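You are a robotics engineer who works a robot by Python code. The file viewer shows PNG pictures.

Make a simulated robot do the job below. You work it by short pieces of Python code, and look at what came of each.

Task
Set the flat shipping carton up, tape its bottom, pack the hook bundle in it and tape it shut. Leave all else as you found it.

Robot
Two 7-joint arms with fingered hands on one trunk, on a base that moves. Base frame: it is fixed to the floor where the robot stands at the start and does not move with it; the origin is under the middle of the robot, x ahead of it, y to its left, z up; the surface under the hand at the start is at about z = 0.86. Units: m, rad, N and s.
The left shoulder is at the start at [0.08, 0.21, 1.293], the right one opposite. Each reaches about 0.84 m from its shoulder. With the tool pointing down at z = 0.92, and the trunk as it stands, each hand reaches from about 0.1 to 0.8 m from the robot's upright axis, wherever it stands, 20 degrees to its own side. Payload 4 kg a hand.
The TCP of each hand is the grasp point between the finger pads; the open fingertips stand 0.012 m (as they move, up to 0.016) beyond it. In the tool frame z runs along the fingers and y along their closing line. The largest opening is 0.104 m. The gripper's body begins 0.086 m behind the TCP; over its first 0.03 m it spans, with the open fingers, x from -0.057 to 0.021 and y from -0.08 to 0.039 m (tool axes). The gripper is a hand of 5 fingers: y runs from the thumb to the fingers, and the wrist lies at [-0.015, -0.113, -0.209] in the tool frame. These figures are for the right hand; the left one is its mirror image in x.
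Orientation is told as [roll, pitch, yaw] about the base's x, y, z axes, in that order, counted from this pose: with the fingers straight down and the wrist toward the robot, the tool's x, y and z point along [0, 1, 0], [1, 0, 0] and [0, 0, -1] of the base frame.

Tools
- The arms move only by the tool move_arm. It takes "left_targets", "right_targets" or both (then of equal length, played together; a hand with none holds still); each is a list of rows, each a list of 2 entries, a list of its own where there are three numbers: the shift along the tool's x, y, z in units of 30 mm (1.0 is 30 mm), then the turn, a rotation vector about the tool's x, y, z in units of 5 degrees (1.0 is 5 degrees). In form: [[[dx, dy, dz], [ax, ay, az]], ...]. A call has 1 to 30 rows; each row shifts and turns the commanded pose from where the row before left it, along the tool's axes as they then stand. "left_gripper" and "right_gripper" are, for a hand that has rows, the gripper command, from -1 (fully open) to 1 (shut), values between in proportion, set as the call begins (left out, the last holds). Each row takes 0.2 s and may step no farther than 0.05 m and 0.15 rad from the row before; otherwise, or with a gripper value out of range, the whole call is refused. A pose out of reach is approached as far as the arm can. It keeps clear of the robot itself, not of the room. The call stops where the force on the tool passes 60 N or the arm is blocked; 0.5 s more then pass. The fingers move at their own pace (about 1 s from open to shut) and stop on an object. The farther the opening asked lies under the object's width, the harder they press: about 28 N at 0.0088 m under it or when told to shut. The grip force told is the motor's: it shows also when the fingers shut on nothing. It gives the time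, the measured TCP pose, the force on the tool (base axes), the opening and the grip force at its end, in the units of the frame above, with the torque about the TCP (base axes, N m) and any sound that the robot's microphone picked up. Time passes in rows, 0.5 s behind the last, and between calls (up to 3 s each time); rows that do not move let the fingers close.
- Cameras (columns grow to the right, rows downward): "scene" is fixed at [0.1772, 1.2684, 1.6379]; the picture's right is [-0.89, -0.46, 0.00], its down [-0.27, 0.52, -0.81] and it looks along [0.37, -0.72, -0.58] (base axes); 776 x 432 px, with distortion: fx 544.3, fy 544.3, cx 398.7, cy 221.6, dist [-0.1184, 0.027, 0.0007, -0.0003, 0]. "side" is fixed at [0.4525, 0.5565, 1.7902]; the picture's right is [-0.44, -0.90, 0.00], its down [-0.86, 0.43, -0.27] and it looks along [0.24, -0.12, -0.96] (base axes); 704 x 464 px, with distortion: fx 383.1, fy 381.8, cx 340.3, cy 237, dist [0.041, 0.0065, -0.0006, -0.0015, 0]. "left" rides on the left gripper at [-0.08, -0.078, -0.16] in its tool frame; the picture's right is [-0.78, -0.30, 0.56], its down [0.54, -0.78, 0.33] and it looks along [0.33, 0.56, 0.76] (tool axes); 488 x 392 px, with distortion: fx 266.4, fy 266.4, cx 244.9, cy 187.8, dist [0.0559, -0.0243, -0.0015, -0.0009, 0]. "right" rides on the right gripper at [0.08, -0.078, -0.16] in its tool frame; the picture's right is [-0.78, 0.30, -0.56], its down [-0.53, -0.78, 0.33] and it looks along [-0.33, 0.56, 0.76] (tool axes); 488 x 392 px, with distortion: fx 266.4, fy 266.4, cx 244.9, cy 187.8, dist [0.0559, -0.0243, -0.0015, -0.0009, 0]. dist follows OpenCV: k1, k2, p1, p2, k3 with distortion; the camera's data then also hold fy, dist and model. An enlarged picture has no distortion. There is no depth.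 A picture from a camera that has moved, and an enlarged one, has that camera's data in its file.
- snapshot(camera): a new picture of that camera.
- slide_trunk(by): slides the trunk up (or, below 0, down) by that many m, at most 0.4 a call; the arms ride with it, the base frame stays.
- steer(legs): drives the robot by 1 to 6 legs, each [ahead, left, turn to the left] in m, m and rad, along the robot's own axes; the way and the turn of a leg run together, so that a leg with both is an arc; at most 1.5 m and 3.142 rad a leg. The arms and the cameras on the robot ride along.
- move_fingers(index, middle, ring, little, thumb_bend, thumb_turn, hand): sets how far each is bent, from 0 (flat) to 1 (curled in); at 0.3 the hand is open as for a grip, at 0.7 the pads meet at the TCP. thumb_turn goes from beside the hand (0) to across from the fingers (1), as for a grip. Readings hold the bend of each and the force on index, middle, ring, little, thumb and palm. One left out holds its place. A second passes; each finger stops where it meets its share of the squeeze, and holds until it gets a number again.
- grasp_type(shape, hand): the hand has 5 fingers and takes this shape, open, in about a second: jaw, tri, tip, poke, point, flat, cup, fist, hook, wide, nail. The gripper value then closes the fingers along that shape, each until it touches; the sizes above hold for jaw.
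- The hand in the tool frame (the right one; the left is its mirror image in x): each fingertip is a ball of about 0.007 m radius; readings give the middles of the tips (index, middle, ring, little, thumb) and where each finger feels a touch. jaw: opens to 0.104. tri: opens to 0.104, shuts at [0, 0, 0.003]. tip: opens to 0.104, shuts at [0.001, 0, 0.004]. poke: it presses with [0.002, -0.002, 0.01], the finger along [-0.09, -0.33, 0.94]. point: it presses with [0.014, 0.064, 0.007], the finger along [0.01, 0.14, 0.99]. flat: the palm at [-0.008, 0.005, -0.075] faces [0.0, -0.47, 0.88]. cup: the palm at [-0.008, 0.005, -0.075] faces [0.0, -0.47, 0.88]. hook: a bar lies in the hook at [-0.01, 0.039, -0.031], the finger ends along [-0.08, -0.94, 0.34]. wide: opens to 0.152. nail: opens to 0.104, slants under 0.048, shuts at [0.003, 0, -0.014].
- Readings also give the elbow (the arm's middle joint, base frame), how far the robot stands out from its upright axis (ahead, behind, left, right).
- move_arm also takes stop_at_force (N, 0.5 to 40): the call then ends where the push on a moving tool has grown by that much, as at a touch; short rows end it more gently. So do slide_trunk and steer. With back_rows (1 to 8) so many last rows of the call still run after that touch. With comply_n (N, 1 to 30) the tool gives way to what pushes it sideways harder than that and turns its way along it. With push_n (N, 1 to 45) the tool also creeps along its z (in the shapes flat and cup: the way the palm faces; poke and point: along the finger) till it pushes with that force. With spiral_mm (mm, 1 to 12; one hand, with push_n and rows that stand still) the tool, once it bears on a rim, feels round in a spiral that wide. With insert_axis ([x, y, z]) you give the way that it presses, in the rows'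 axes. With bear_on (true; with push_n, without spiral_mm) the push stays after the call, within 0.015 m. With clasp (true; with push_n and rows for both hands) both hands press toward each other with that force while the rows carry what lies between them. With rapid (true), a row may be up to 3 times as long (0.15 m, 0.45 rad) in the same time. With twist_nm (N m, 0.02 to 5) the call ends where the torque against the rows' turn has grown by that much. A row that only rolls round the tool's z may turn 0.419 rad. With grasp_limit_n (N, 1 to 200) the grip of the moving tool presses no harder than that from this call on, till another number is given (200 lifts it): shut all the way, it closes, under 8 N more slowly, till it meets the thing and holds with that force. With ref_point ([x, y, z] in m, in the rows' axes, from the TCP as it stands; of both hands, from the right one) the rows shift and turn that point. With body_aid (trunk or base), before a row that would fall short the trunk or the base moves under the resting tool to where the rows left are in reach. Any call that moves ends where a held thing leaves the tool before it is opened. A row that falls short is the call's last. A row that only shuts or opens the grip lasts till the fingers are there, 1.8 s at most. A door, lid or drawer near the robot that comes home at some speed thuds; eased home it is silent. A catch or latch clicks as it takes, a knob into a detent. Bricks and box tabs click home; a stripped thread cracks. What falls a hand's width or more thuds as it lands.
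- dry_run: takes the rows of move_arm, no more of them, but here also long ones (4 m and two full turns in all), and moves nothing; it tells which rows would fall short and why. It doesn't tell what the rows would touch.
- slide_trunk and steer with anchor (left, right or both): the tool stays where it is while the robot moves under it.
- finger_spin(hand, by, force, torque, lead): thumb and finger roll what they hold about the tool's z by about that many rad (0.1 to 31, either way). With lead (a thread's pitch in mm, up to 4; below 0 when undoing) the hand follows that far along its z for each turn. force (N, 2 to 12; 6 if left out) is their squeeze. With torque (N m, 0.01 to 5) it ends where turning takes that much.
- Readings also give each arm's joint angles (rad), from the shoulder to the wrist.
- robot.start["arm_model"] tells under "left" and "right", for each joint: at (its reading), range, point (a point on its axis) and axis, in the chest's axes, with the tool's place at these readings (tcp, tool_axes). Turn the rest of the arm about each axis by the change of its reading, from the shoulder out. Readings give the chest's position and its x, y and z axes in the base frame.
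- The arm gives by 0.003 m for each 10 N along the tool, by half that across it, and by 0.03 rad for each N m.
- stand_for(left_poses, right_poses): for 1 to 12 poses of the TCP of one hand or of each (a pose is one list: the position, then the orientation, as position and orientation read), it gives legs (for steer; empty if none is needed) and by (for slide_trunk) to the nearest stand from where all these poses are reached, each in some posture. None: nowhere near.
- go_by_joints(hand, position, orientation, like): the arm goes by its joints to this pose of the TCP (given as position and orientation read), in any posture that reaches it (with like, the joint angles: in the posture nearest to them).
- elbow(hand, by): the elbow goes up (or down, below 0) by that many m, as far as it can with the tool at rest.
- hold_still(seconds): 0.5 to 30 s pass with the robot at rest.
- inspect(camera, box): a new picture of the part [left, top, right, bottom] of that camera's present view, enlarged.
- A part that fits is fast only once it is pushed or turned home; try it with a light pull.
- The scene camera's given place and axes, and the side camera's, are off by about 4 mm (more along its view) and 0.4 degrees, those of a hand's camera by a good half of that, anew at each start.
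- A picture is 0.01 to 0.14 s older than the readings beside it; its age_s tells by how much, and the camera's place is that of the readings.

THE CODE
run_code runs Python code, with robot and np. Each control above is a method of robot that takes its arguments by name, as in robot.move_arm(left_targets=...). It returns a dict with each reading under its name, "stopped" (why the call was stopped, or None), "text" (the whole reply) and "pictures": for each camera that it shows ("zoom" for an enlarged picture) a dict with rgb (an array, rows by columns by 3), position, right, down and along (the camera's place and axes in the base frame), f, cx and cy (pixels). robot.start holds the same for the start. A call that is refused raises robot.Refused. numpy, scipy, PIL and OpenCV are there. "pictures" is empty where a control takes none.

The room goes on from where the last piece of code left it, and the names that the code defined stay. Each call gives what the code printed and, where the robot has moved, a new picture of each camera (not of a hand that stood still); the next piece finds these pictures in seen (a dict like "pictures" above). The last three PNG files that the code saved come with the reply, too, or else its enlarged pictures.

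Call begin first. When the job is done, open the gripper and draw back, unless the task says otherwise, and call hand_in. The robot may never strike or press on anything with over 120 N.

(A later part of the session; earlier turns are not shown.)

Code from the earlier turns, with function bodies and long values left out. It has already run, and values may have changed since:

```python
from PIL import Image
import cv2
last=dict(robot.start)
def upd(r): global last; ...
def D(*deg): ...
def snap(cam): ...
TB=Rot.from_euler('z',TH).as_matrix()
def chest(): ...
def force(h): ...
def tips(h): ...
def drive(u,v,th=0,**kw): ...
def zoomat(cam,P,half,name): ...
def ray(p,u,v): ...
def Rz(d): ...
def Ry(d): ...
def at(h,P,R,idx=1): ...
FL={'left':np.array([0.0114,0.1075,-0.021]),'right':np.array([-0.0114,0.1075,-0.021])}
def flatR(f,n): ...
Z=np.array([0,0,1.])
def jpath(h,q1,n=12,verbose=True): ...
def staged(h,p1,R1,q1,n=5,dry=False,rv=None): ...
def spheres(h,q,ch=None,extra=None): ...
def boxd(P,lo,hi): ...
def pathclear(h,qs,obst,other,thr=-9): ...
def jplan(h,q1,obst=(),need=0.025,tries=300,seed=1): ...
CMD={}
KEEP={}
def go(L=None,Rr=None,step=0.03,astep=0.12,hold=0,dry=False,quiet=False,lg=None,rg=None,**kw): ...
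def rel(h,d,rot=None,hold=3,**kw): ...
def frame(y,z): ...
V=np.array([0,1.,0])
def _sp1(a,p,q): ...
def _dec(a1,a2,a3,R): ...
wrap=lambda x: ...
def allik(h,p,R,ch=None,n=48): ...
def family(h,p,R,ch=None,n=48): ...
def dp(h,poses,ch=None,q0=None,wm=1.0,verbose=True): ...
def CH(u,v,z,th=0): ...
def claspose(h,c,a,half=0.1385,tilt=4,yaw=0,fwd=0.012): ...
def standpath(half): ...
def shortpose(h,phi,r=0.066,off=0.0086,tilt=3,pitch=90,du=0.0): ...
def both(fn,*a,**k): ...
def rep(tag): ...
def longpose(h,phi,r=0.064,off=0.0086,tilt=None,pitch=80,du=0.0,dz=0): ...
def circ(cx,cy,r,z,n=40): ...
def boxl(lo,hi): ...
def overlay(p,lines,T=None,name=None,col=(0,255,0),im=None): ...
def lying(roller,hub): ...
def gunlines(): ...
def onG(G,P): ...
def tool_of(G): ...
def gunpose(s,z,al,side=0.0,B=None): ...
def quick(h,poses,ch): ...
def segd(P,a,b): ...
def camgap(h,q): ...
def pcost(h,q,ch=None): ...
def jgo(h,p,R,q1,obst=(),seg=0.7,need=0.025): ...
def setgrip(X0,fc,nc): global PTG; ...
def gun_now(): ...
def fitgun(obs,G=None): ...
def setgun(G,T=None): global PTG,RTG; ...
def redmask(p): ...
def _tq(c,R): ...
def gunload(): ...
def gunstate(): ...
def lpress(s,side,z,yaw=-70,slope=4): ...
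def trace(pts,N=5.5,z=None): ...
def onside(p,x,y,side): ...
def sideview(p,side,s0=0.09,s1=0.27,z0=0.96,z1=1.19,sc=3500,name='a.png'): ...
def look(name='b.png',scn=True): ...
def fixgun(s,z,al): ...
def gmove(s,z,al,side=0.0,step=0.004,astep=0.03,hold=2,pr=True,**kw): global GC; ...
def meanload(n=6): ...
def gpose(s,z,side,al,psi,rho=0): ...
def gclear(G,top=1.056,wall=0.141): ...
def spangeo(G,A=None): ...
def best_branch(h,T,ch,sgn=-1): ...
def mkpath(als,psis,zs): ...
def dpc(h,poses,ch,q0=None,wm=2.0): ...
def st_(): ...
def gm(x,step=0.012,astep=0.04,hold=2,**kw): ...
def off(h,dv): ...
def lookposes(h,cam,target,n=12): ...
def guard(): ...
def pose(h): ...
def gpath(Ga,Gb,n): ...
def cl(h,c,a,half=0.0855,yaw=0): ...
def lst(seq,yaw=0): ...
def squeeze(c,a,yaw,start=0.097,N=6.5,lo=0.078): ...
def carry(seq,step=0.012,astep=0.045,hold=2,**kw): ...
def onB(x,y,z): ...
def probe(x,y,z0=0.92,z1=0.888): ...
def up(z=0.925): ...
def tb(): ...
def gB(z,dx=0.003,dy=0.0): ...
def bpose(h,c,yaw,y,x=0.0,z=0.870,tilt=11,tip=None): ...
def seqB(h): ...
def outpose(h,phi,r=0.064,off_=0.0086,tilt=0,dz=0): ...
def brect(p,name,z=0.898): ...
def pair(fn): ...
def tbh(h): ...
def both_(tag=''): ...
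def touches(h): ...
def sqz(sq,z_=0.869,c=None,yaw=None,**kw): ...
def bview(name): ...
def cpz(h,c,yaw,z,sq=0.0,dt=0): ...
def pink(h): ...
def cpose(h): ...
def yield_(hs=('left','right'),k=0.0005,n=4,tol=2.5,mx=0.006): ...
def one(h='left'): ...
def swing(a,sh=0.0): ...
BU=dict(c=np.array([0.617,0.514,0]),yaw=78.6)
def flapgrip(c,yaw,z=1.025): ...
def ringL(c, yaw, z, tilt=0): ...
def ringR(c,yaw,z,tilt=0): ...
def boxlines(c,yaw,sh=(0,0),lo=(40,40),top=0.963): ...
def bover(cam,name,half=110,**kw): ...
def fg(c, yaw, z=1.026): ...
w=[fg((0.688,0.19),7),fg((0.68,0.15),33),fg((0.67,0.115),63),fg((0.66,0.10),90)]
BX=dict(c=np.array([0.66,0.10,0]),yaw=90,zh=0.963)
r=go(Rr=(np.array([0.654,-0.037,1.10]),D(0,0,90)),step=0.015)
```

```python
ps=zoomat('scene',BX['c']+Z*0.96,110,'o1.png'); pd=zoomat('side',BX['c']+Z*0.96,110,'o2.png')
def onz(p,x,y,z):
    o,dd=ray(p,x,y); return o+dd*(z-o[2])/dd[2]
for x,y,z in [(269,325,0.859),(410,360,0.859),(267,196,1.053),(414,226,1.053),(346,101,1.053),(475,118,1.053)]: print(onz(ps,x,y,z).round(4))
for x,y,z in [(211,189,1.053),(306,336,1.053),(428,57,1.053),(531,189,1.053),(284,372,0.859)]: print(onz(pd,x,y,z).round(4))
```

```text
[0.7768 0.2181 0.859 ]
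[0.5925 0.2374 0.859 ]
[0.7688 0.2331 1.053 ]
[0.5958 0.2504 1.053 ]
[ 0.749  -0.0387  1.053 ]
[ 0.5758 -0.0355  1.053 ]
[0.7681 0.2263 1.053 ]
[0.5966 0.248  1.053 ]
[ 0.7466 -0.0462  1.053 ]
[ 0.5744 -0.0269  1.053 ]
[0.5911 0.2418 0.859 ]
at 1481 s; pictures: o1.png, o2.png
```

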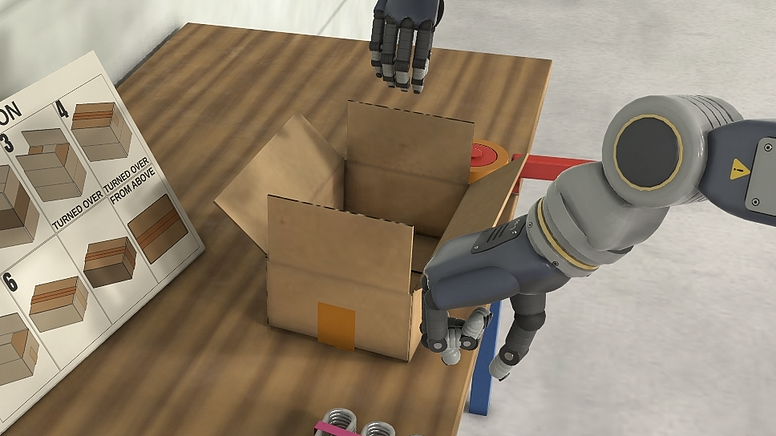

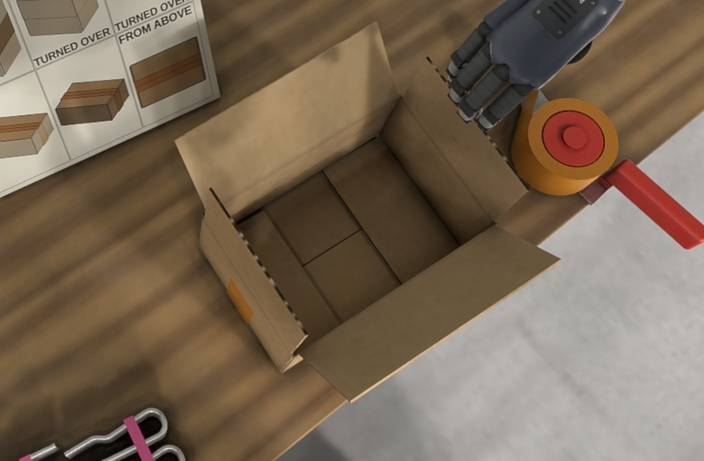

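```python
BX=dict(c=np.array([0.6715,0.099,0]),yaw=84.5,zh=0.963)
def outs(h,phi,r=0.064,off_=0.0086,tilt=0,dz=0,dy=0):
    sg=1 if h=='left' else -1; t=np.radians(phi)
    y_=0.1365+r*np.sin(t)-off_*np.cos(t)+dy; z_=BX['zh']+r*np.cos(t)+off_*np.sin(t)+dz
    return bpose(h,BX['c'],BX['yaw']-90,sg*y_,x=0.0,z=z_,tilt=tilt)
rel('right',(0,0,0.06),quiet=True)
drive(0.20,0.13,0); CMD.clear()
upd(robot.grasp_type(shape='flat',hand='right')); upd(robot.grasp_type(shape='flat',hand='left'))
print(pose('left')[0],pose('right')[0],tips('left').min(0),tips('right').min(0))
for h in('left','right'):
    t,Q=dpc(h,[outs(h,0,dz=0.07,dy=-0.02),outs(h,0),outs(h,45),outs(h,88)],chest(),np.array(last[h+'_joint angles'])); print(t,last[h+'_joint angles']); print(Q.round(2))
w={h:outs(h,0,dz=0.08,dy=-0.02) for h in('left','right')}
go(L=w['left'],Rr=w['right'],dry=True);
```

```text
base [ 0.2015  0.1253 -0.003 ] None
[0.5619 0.4173 1.1405] [ 0.7302 -0.1906  1.1609] [0.6079 0.3643 1.1566] [ 0.6891 -0.1342  1.181 ]
2.168896704450175 [1.768, 1.777, -1.6, 2.314, 1.412, -0.815, 0.494]
[[ 0.55  1.42 -1.25  1.51  1.68 -1.55  2.43]
 [ 0.62  1.25 -1.32  1.52  1.55 -1.5   2.32]
 [ 0.72  1.17 -1.27  1.51  1.5  -1.57  2.19]
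 [ 0.79  1.09 -1.32  1.47  1.44 -1.54  2.08]]
2.3764683562044424 [0.935, 1.63, -1.546, 0.983, 2.25, -1.583, -1.504]
[[ 0.74  1.39 -1.24  1.68  1.65 -1.55  2.58]
 [ 0.83  1.2  -1.33  1.69  1.49 -1.5   2.46]
 [ 0.97  1.18 -1.36  1.69  1.51 -1.52  2.33]
 [ 1.04  1.05 -1.38  1.65  1.41 -1.53  2.2 ]]
['right hand would fall short: row 20, 21, 22, 23, 24, 25, 26 (row 20: joint 7 at its end (1 is at the shoulder); short by 0.009 m and 0.105 rad; another posture of the arm reaches the last pose; with body_aid the robot looks for a place from which the rows are in reach)']
at 1486 s; pictures: scene, right, left, side
```

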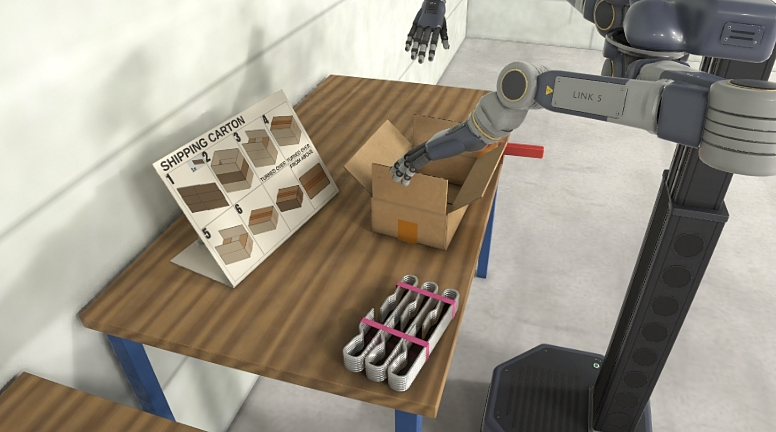

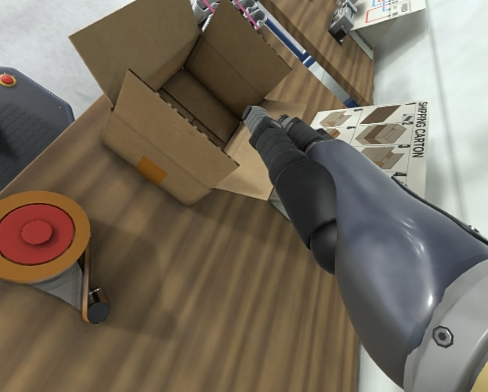

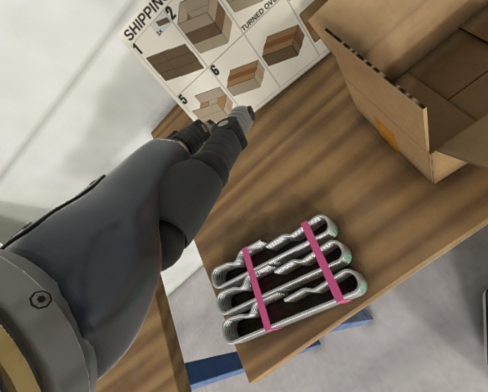

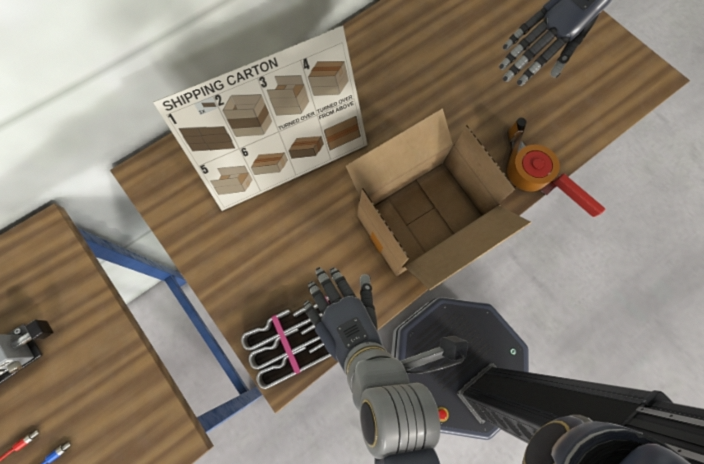

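```python
def outs(h,phi,r=0.064,off_=0.0086,lean=20,dz=0,dy=0):
    sg=1 if h=='left' else -1; t=np.radians(phi); Q=Rz(BX['yaw']-90); out=Q@(sg*V); l=np.radians(lean)
    y_=0.1365+r*np.sin(t)-off_*np.cos(t)+dy; z_=BX['zh']+r*np.cos(t)+off_*np.sin(t)+dz
    return at(h,BX['c']+out*y_+Z*z_,flatR(-Z*np.cos(l)-out*np.sin(l),out*np.cos(l)-Z*np.sin(l)),FL[h])
for h in('left','right'):
    t,Q=dpc(h,[outs(h,0,dz=0.07,dy=-0.02),outs(h,0),outs(h,45),outs(h,88)],chest(),np.array(last[h+'_joint angles'])); print(t,last[h+'_joint angles']); print(None if Q is None else Q.round(2))
w={h:outs(h,0,dz=0.08,dy=-0.025) for h in('left','right')}
go(L=w['left'],Rr=w['right'],dry=True);
print(w, FL)
```

```text
1.559627194170852 [1.768, 1.777, -1.6, 2.314, 1.412, -0.815, 0.494]
[[ 0.52  1.75 -1.6   1.47  1.69 -1.63 -0.72]
 [ 0.57  1.58 -1.67  1.49  1.53 -1.54 -0.75]
 [ 0.69  1.51 -1.63  1.49  1.45 -1.56 -0.86]
 [ 0.74  1.42 -1.68  1.45  1.37 -1.5  -0.93]]
1.6088672518896592 [0.935, 1.63, -1.546, 0.983, 2.25, -1.583, -1.504]
[[ 0.72  1.78 -1.61  1.63  1.73 -1.6  -0.58]
 [ 0.77  1.59 -1.68  1.65  1.54 -1.53 -0.6 ]
 [ 0.9   1.57 -1.7   1.66  1.5  -1.5  -0.71]
 [ 0.95  1.53 -1.81  1.63  1.45 -1.4  -0.77]]
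['every row is in reach']
{'left': (array([0.679 , 0.2961, 1.1633]), array([[ 0.9954, -0.0713,  0.0641],
       [-0.0958, -0.74  ,  0.6657],
       [ 0.    , -0.6688, -0.7434]])), 'right': (array([ 0.6413, -0.0959,  1.1633]), array([[-0.9954,  0.0713, -0.0641],
       [ 0.0958,  0.74  , -0.6657],
       [ 0.    , -0.6688, -0.7434]]))} {'left': array([ 0.0114,  0.1075, -0.021 ]), 'right': array([-0.0114,  0.1075, -0.021 ])}
at 1486 s; pictures: scene, side
```

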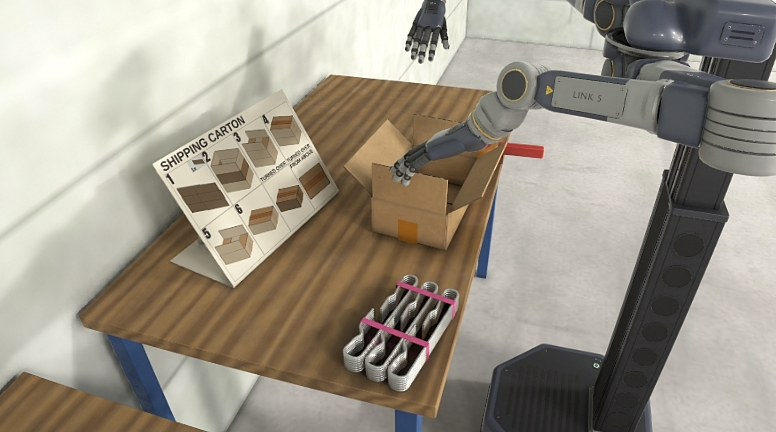

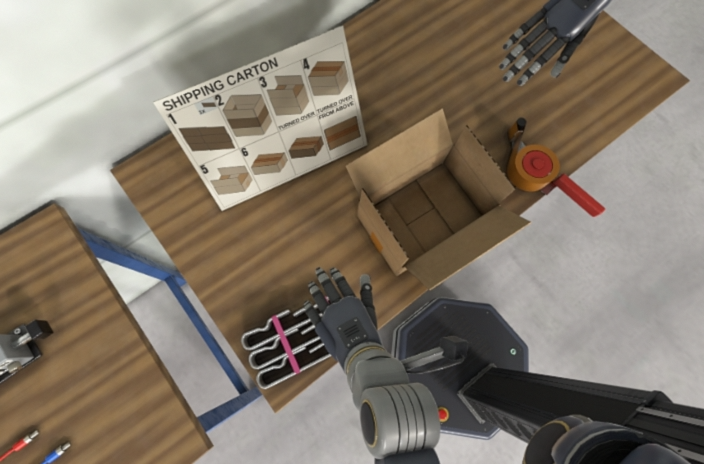

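```python
r=go(L=w['left'],Rr=w['right'])
print(last['left_joint angles'],last['right_joint angles'])
r=go(L=outs('left',0,dy=-0.022),Rr=outs('right',0,dy=-0.022),step=0.012,stop_at_force=5)
print(tips('left'),tips('right'))
```

```text
L p [0.6775 0.2943 1.162 ] o [  0.1  41.7 -95.5] F [ 0.6 -0.1  0.3] T [-0.01  0.02  0.01] w 0.096 g 0.0 ff [0.1, 0.1, 0.1, 0.1, 0.0, 0.0]
R p [ 0.641  -0.0965  1.1631] o [-0.3 42.1 84.3] F [0.  0.2 0.1] T [0.03 0.01 0.02] w 0.0 g 0.1 ff [0.1, 0.1, 0.0, 0.1, 0.1, 0.1]
stops so far 8, the hardest at 60 N
[0.515, 1.78, -1.6, 1.478, 1.726, -1.623, -0.709] [0.716, 1.801, -1.583, 1.635, 1.749, -1.614, -0.56]
L p [0.6799 0.301  1.0837] o [ -0.2  41.9 -95.6] F [-0.2  0.1 -0.5] T [-0.01  0.01  0.  ] w 0.096 g 0.0 ff [0.0, 0.0, 0.1, 0.0, 0.0, 0.1]
R p [ 0.6402 -0.0976  1.0829] o [ 0.6 42.2 84.9] F [ 0.3 -0.2  0.2] T [0.01 0.03 0.03] w 0.0 g 0.0 ff [0.1, 0.0, 0.0, 0.0, 0.0, 0.0]
stops so far 8, the hardest at 60 N
[[0.6591 0.2149 1.0383]
 [0.6811 0.2093 1.0265]
 [0.7027 0.2104 1.037 ]
 [0.7264 0.2159 1.06  ]
 [0.6335 0.2318 1.0817]] [[ 0.6362 -0.0096  1.0367]
 [ 0.6599 -0.0068  1.0264]
 [ 0.6811 -0.0127  1.0344]
 [ 0.7026 -0.0226  1.059 ]
 [ 0.6077 -0.0206  1.0812]]
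at 1493 s; pictures: scene, right, left, side
```

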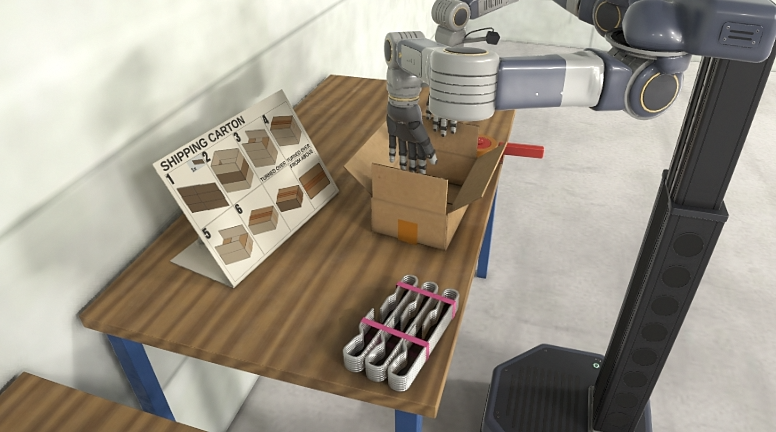

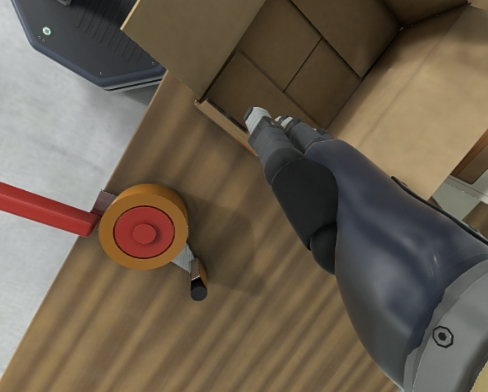

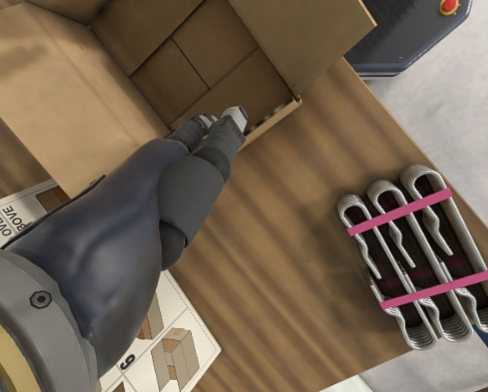

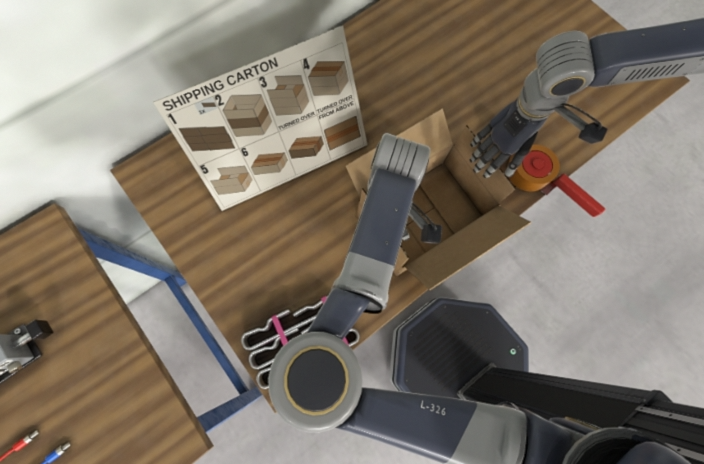

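```python
KEEP['left']=KEEP['right']=True
for seq in ([0,15,30],[45,60],[75,88]):
    r=go(L=[outs('left',a) for a in seq],Rr=[outs('right',a) for a in seq],step=0.007,hold=2,quiet=True)
    print(seq[-1],force('left').round(1),force('right').round(1),r['stopped'],r.get('heard'))
    if r['stopped'] or max(np.linalg.norm(force('left')),np.linalg.norm(force('right')))>12: break
```

```text
30 [-1.3 -3.2  1.5] [0.7 3.6 1.1] None None
60 [-0.8 -3.6  1.6] [0.  2.7 3.3] None None
88 [-0.2 -2.2  3.4] [-1.5  1.4  3.1] None None
at 1500 s; pictures: scene, right, left, side
```

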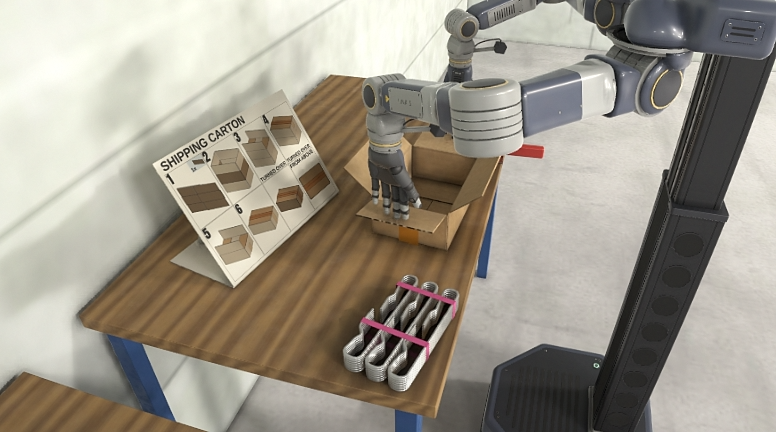

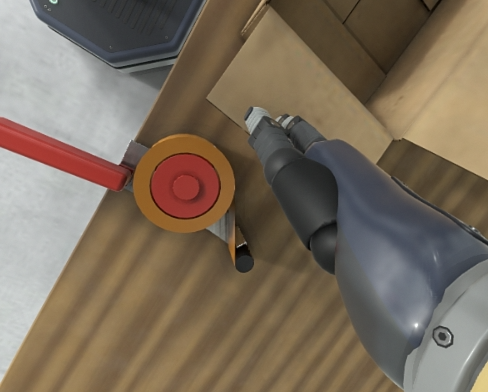

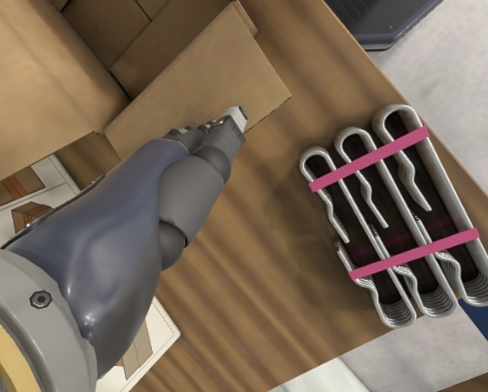

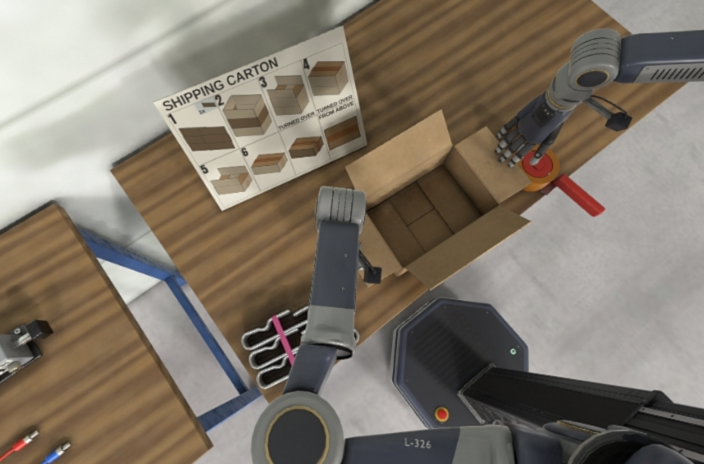

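```python
upd(robot.hold_still(seconds=6))
r=go(L=[outs('left',a) for a in (70,50,35)],Rr=[outs('right',a) for a in (70,50,35)],step=0.008,hold=1,quiet=True); print(force('left').round(1),force('right').round(1))
KEEP['left']=KEEP['right']=False
yb=BX['yaw']
r=go(L=[off('left',(0,0,0.07)),(np.array([0.68,0.26,1.13]),D(0,0,-90))],Rr=[off('right',(0,0,0.07)),(np.array([0.655,-0.02,1.13]),D(0,0,90))])
for h in('left','right'): upd(robot.grasp_type(shape='tip',hand=h))
r=go(L=cpose('left'),Rr=cpose('right'),hold=5,lg=0.55,rg=0.66,grasp_limit_n=200)
print(last['left_fingertips'],last['right_fingertips'],last['left_joint angles'],last['right_joint angles'])
```

```text
[ 0.7 -0.7  0. ] [-0.4  0.3  0.3]
L p [0.6789 0.2596 1.1298] o [ -0.1   0.1 -90.1] F [-0.6 -0.3 -0.6] T [ 0.01 -0.01 -0.04] w 0.0 g 0.1 ff [0.1, 0.0, 0.1, 0.0, 0.0, 0.0]
R p [ 0.6544 -0.019   1.1293] o [-0.2  0.  90. ] F [-0.4  0.2 -0.2] T [-0.03  0.01 -0.01] w 0.096 g 0.2 ff [0.0, 0.0, 0.1, 0.0, 0.0, 0.1]
stops so far 8, the hardest at 60 N
L p [0.679  0.2598 1.1298] o [ -0.1   0.1 -90.1] F [-0.   0.4  0.4] T [-0.   -0.02  0.02] w 0.0226 g 0.0 ff [0.1, 0.1, 0.1, 0.0, 0.0, 0.1]
R p [ 0.6543 -0.0192  1.1292] o [-0.2  0.1 90. ] F [-0.4 -0.5  0. ] T [0.01 0.03 0.03] w 0.0175 g 0.1 ff [0.0, 0.0, 0.0, 0.1, 0.0, 0.1]
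stops so far 8, the hardest at 60 N
[[-0.0001, 0.0182, 0.0042], [0.0093, -0.0039, -0.0469], [0.0248, -0.0065, -0.055], [0.0369, -0.0084, -0.0621], [0.0002, -0.0201, 0.003]] [[-0.0007, 0.0154, 0.0041], [-0.0087, -0.0037, -0.0466], [-0.0247, -0.0067, -0.0556], [-0.0356, -0.0076, -0.0617], [0.0, -0.0174, 0.003]] [0.838, 1.412, -1.412, 1.508, 1.916, -1.326, -0.951] [0.922, 1.412, -1.429, 1.616, 1.925, -1.311, -0.934]
at 1516 s; pictures: scene, right, left, side
```

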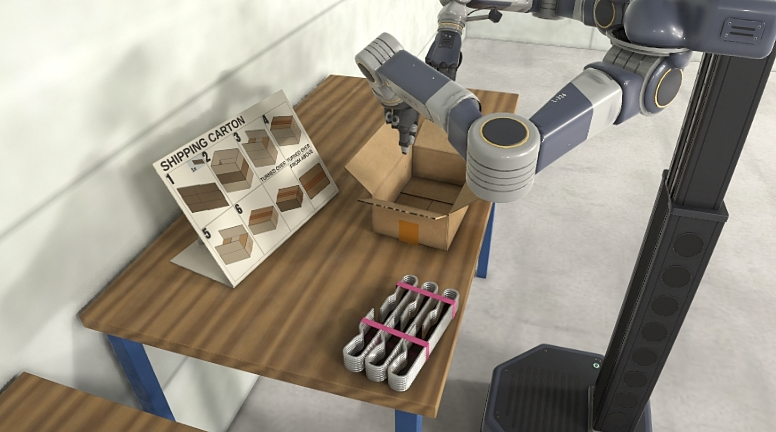

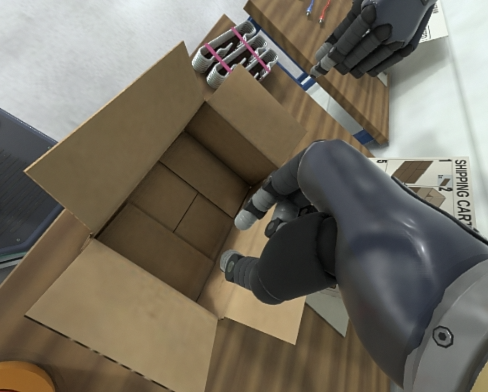

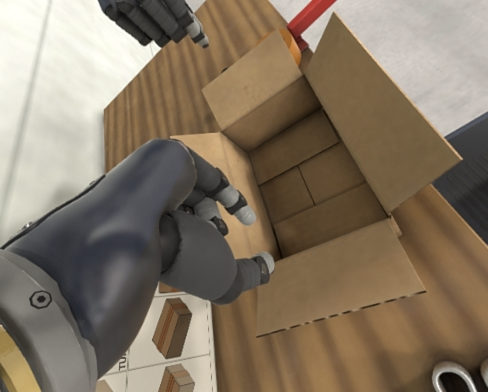

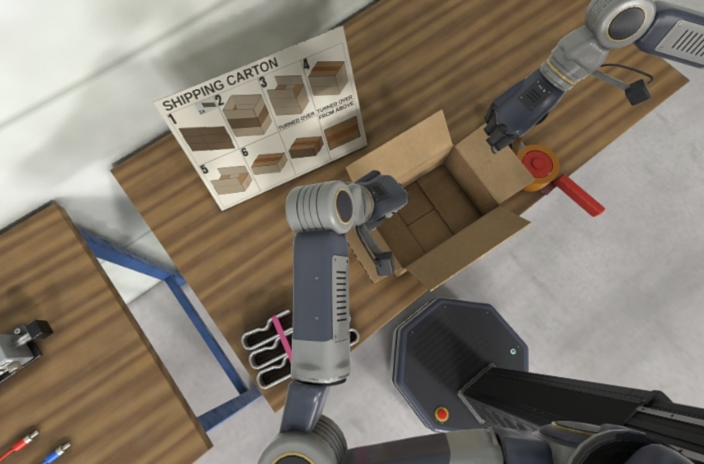

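```python
bover('side','o2.png',lo=(46,46),sh=(55,55)); bover('scene','o1.png',lo=(46,46),sh=(55,55)); bover('right','o3.png',lo=(46,46),sh=(55,55))
TL,TR=-4,10
def inbox(z,dx=0.006,dy=0.0): return (BX['c']+Rz(BX['yaw'])@np.array([dx,dy,0]))[:2],BX['yaw'],z
def two(a): return dict(L=ringL(*a,TL),Rr=ringR(*a,TR))
def twos(seq): return dict(L=[ringL(*a,TL) for a in seq],Rr=[ringR(*a,TR) for a in seq])
go(**twos([inbox(1.08),inbox(0.887)]),dry=True);
```

```text
['every row is in reach']
at 1516 s; pictures: scene, side, o2.png, o1.png, o3.png
```

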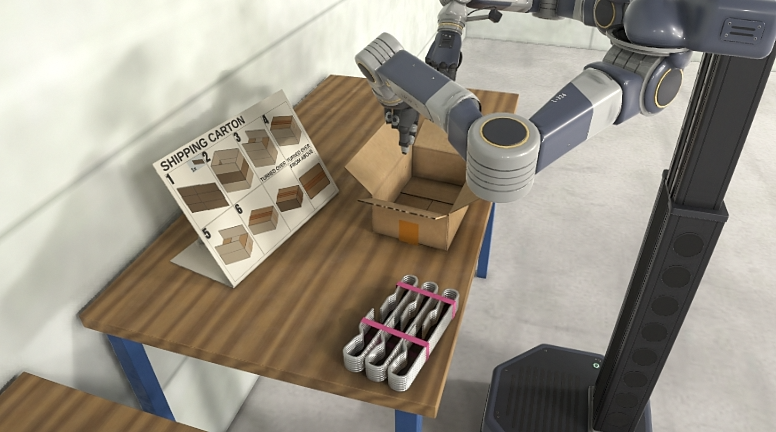

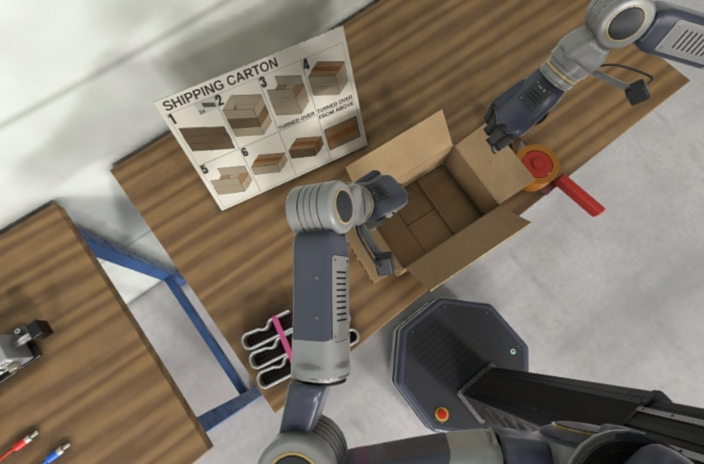

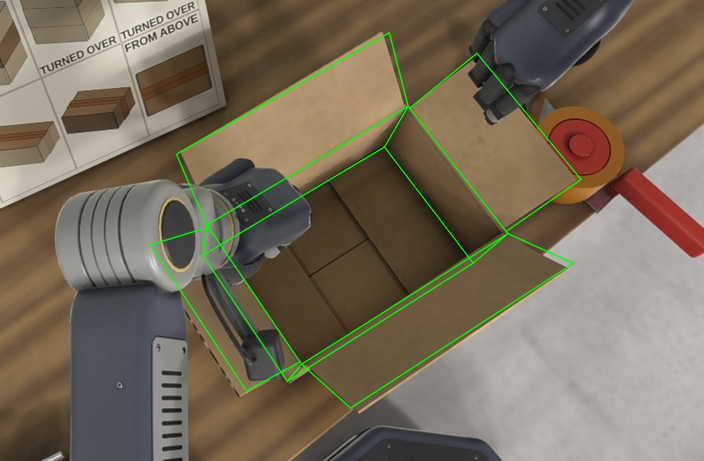

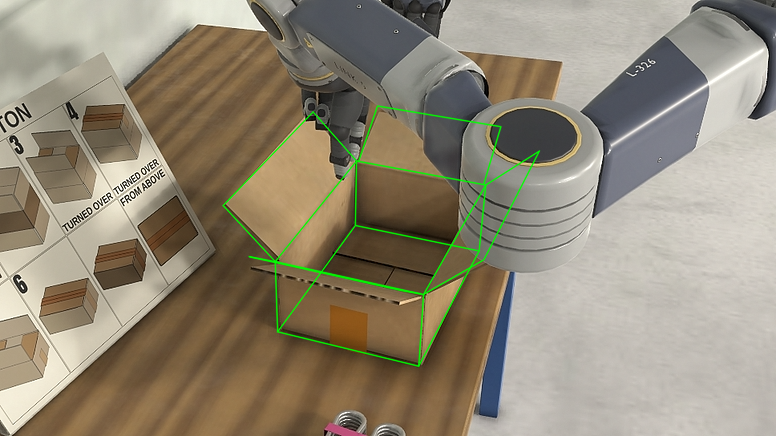

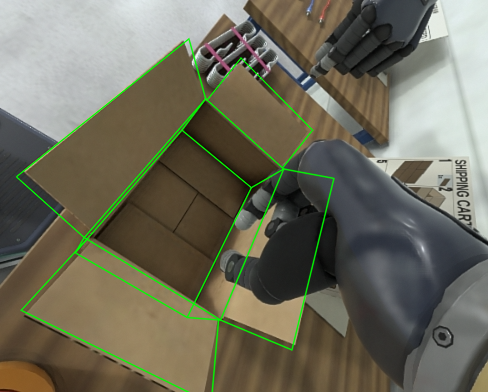

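```python
r=go(**two(inbox(1.06)),quiet=True)
for z in [0.97,0.94,0.92,0.905,0.895,0.887]:
    r=go(**two(inbox(z)),step=0.01,hold=2,quiet=True,stop_at_force=4)
    print(z,force('left').round(1),force('right').round(1),last['left_finger forces'],last['right_finger forces'],r['stopped'])
    if r['stopped'] or max(last['left_finger forces']+last['right_finger forces'])>0.4: break
print(pose('left')[0],pose('right')[0],last['left_joint angles'],last['right_joint angles'])
bover('side','o2.png',half=80,lo=(46,46),sh=(60,55)); bover('scene','o1.png',half=80,lo=(46,46),sh=(60,55));
```

```text
0.97 [-0.2 -0.9 -0.1] [-0.1 -0.6  0.8] [0.1, 0.0, 0.0, 0.1, 0.0, 0.0] [0.0, 0.0, 0.1, 0.1, 0.1, 0.1] None
0.94 [ 0.3 -0.4  0.5] [ 0.2 -0.1  0.1] [0.0, 0.0, 0.1, 0.0, 0.0, 0.0] [0.1, 0.0, 0.0, 0.0, 0.0, 0.1] None
0.92 [-0.5  0.1 -0.2] [0.5 0.3 0.2] [0.0, 0.1, 0.0, 0.0, 0.1, 0.1] [0.0, 0.0, 0.0, 0.0, 0.0, 0.0] None
0.905 [-0.7  0.1  0.8] [ 0.4  0.6 -0.5] [0.0, 0.1, 0.0, 0.0, 0.0, 0.0] [0.1, 0.1, 0.0, 0.0, 0.0, 0.0] None
0.895 [-0.2 -0.4  0.4] [ 0.9 -0.4  0.3] [0.0, 0.0, 0.0, 0.0, 0.0, 0.0] [0.0, 0.1, 0.0, 0.1, 0.0, 0.0] None
0.887 [0.2 0.5 0.3] [0.  0.1 0.3] [0.0, 0.1, 0.1, 0.0, 0.0, 0.0] [0.1, 0.0, 0.0, 0.0, 0.0, 0.0] None
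[0.6706 0.1417 0.8873] [0.6558 0.0245 0.8881] [0.503, 0.942, -1.62, 1.107, 1.735, -0.941, -1.306] [0.693, 1.073, -1.84, 1.344, 1.496, -0.883, -0.867]
at 1529 s; pictures: scene, right, left, side, o2.png, o1.png
```

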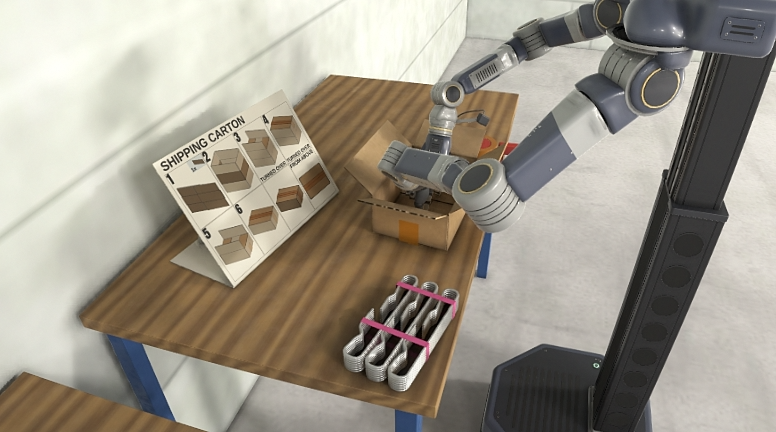

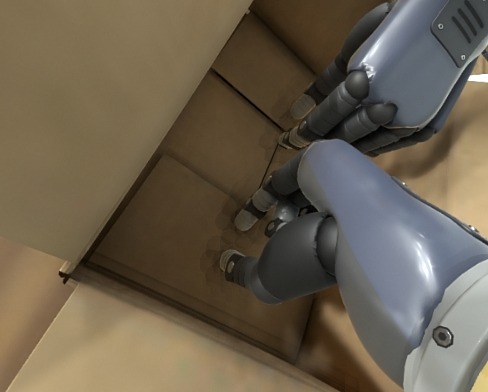

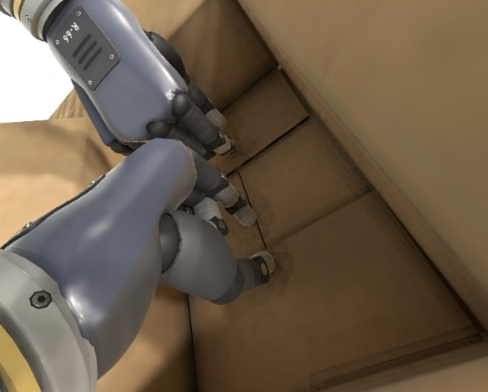

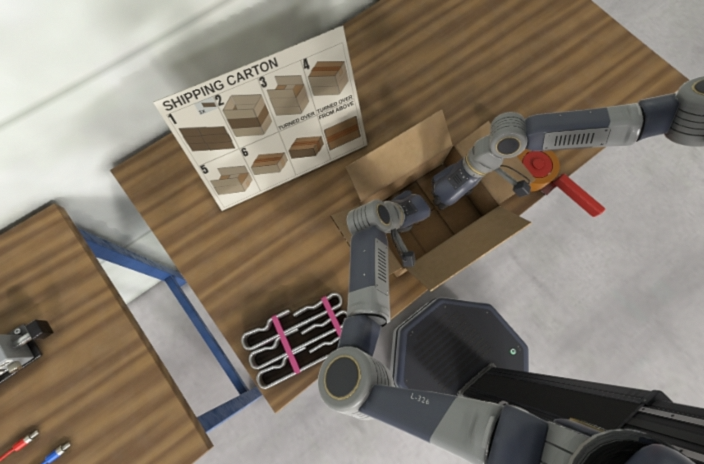

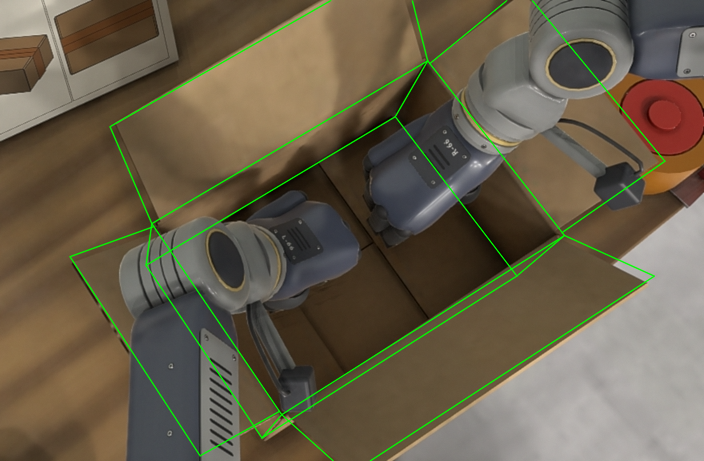

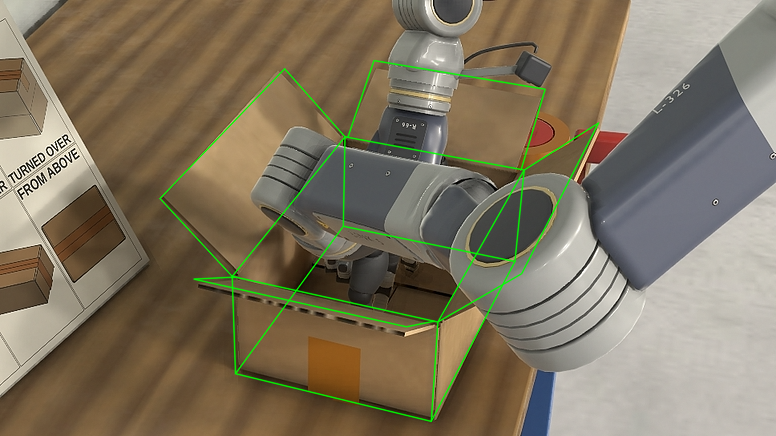

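```python
r=go(**two(inbox(1.10)),step=0.02,quiet=True)
drive(0.235,0.29,0); CMD.clear()
bc=BU['c'][:2]; by=BU['yaw']
APP=[(bc,by,1.08),(bc,by,0.93)]
go(**twos(APP),dry=True)
r=go(**twos(APP))
print(last['left_joint angles'],last['right_joint angles'],TB.T@last['left_elbow'],TB.T@last['right_elbow'])
print(tbh('left')[[0,4]],tbh('right')[[0,4]])
CARRY=[(bc,by,0.881),(bc,by,1.0),(bc+np.array([0.01,-0.02]),by,1.075),((0.65,0.33),82,1.075),inbox(1.075),inbox(0.98),inbox(0.887)]
go(**twos(CARRY),dry=True);
```

```text
base [ 0.2354  0.2892 -0.001 ] None
['every row is in reach']
L p [0.6215 0.5509 0.9302] o [   0.1   -4.1 -101.6] F [-0.8  0.5 -0.4] T [ 0.03 -0.01  0.  ] w 0.0226 g 0.1 ff [0.0, 0.0, 0.1, 0.1, 0.0, 0.0]
R p [0.5939 0.4345 0.9274] o [ 0.2 10.  78.5] F [ 0.3 -0.6 -0.5] T [-0.01  0.02  0.03] w 0.0175 g 0.0 ff [0.0, 0.1, 0.1, 0.0, 0.0, 0.0]
stops so far 8, the hardest at 60 N
[1.271, 1.021, -1.698, 1.388, 1.77, -1.412, -1.703] [-0.035, 1.246, -1.864, 1.41, 1.169, -0.778, 0.232] [0.3722 0.7493 1.1842] [0.6017 0.0701 1.2486]
[[0.0186 0.0031 0.9273]
 [0.0569 0.0026 0.9258]] [[-0.0681  0.0062  0.9207]
 [-0.1002  0.007   0.9275]]
['every row is in reach']
at 1538 s; pictures: scene, right, left, side
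```

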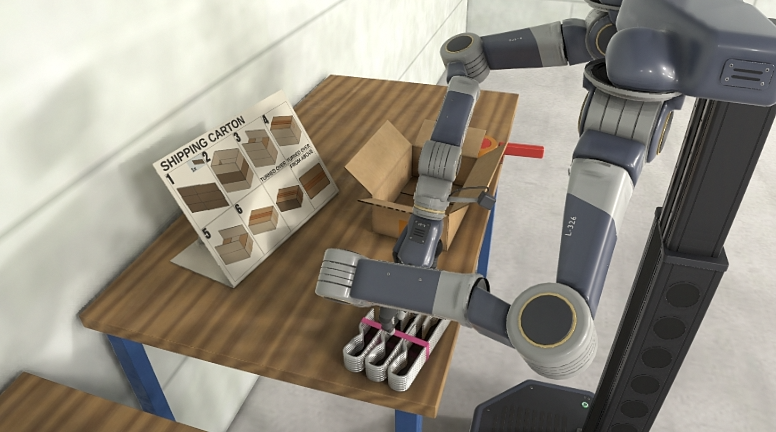

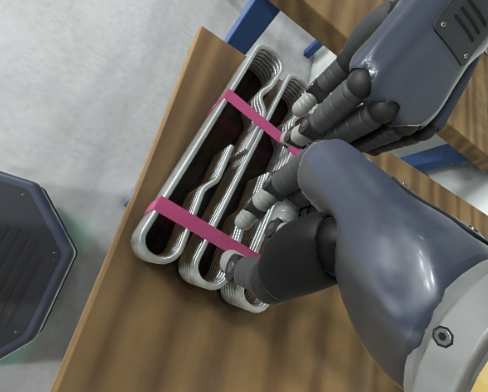

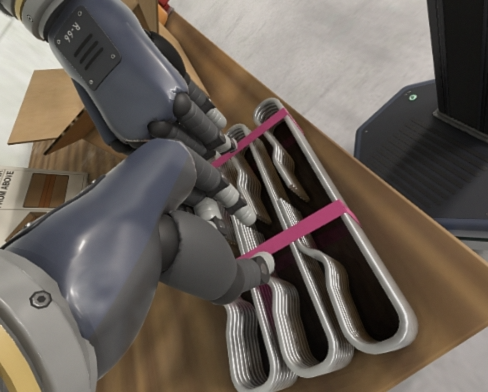

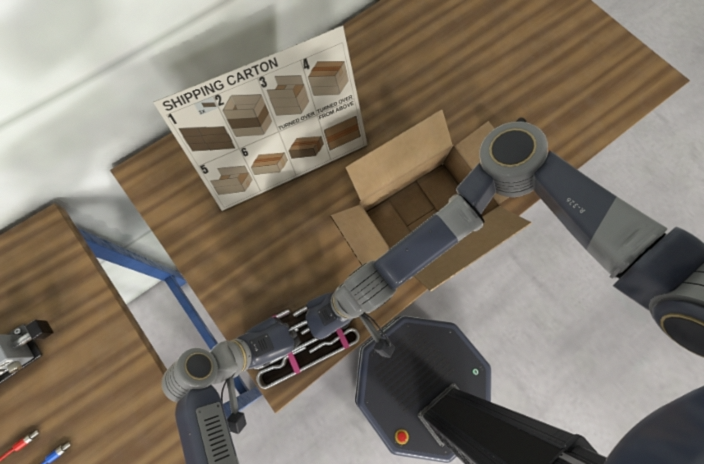

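```python
def ringL(c,yaw,z,tilt=0):
    return (np.array([c[0],c[1],0])+Rz(yaw)@np.array([0.0355,0.0072,0])+Z*z, Rz(yaw)@Ry(-tilt)@D(0,0,180))
def ringR(c,yaw,z,tilt=0):
    return (np.array([c[0],c[1],0])+Rz(yaw)@np.array([-0.0822,0.0078,0])+Z*z, Rz(yaw)@Ry(tilt)@D(0,0,0))
r=go(**two((bc,by,0.918)),step=0.006,hold=2,quiet=True)
print(tbh('left')[[0,4]],tbh('right')[[0,4]])
ims=[]
for h in('left','right'):
    im=brect(snap(h),None)
    for hh in('left','right'):
        for t in tbh(hh)[[0,4]]: cv2.circle(im,(int((-t[1]+0.09)*2800),int((0.14-t[0])*2800)),int(0.007*2800),(0,255,0),1)
    ims.append(im)
Image.fromarray(np.hstack(ims)).save('b1.png')
```

```text
[[0.0172 0.0074 0.9144]
 [0.0555 0.0073 0.9128]] [[-0.0693  0.0076  0.9126]
 [-0.1014  0.0084  0.9194]]
at 1539 s; pictures: scene, right, left, side, b1.png
```

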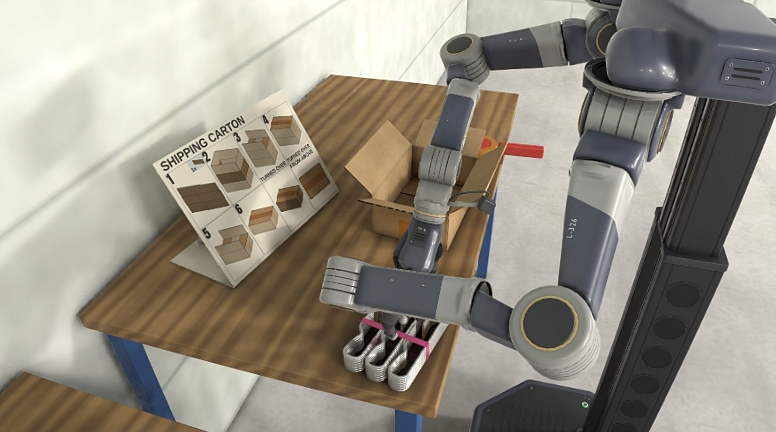

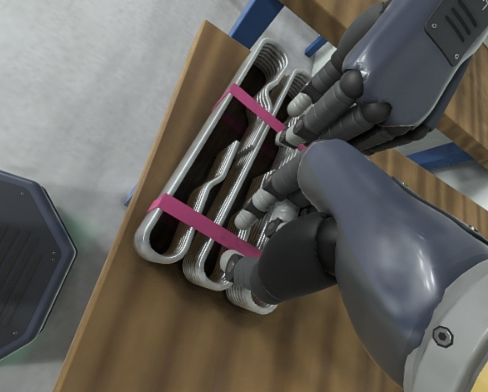

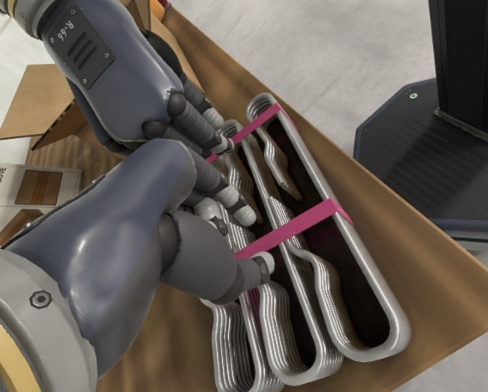

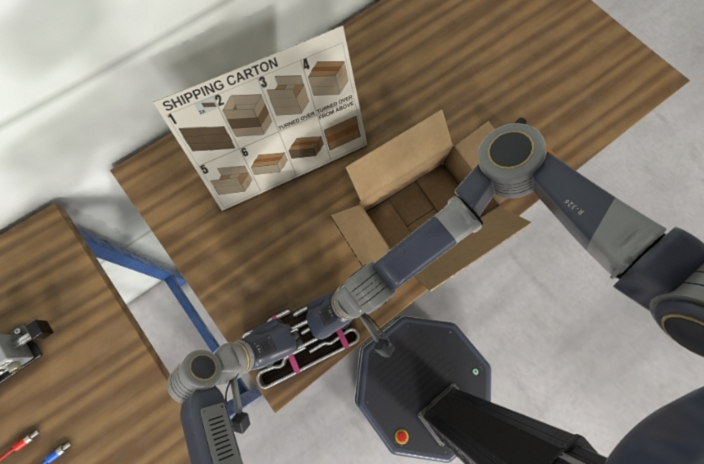

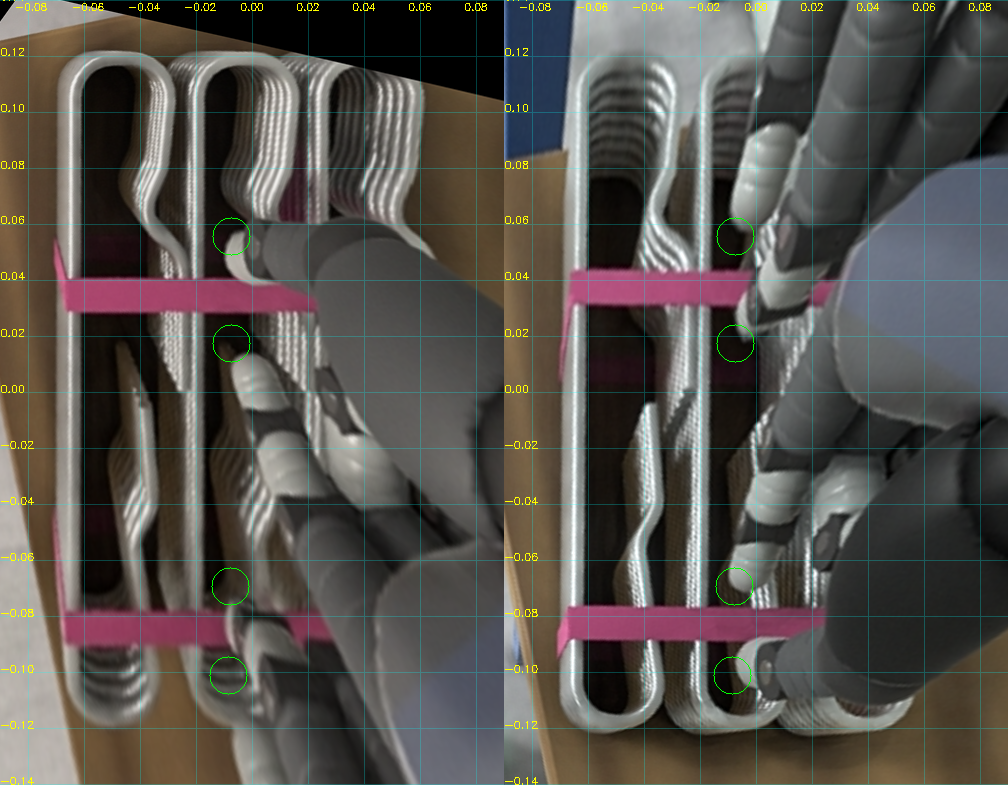

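```python
def ringR(c,yaw,z,tilt=0):
    return (np.array([c[0],c[1],0])+Rz(yaw)@np.array([-0.0805,0.0075,0])+Z*z, Rz(yaw)@Ry(tilt)@D(0,0,0))
for z in [0.905,0.897,0.890,0.884,0.880]:
    r=go(**two((bc,by,z)),step=0.004,hold=3,quiet=True,stop_at_force=6)
    print(z,force('left').round(1),force('right').round(1),last['left_finger forces'],last['right_finger forces'],r['stopped'])
    if r['stopped'] or max(last['left_finger forces']+last['right_finger forces'])>4: break
print(tbh('left')[[0,4]],tbh('right')[[0,4]]); print(touches('left'),touches('right'))
```

```text
0.905 [-0.8  0.3 -0.3] [-0.  -0.2  0. ] [0.0, 0.1, 0.0, 0.1, 0.0, 0.1] [0.0, 0.0, 0.1, 0.0, 0.0, 0.0] None
0.897 [-0.6 -0.9  0.7] [-0.1 -0.3  0.1] [0.1, 0.0, 0.0, 0.0, 0.2, 0.0] [0.0, 0.1, 0.0, 0.0, 0.1, 0.0] None
0.89 [-0.2 -0.7  0.1] [ 0.4 -0.2 -0.4] [0.0, 0.0, 0.0, 0.0, 0.0, 0.1] [0.0, 0.0, 0.0, 0.0, 0.0, 0.0] None
0.884 [ 1.  -0.6 -1. ] [ 1.2 -0.5  1.1] [0.0, 0.0, 0.0, 0.1, 0.3, 0.0] [1.6, 0.0, 0.0, 0.0, 0.1, 0.1] None
0.88 [ 0.1 -0.   0.3] [-0.7 -1.3  1.5] [0.0, 0.1, 0.0, 0.1, 0.2, 0.0] [1.4, 2.3, 0.0, 0.0, 0.0, 0.0] stopped in row 3 (right hand): the force on the tool changed by as much as was asked; the commanded pose now lies on the row's line, as far along as the tool got
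[[0.0159 0.0072 0.8773]
 [0.0536 0.0068 0.8757]] [[-0.0623  0.0076  0.8757]
 [-0.0944  0.0078  0.8828]]
[None, [-0.0763, -0.0031, 0.9071], None, None, None] [[-0.044, 0.0138, 0.9013], [-0.0417, -0.0056, 0.9002], None, None, None]
at 1545 s; pictures: scene, right, left, side
```

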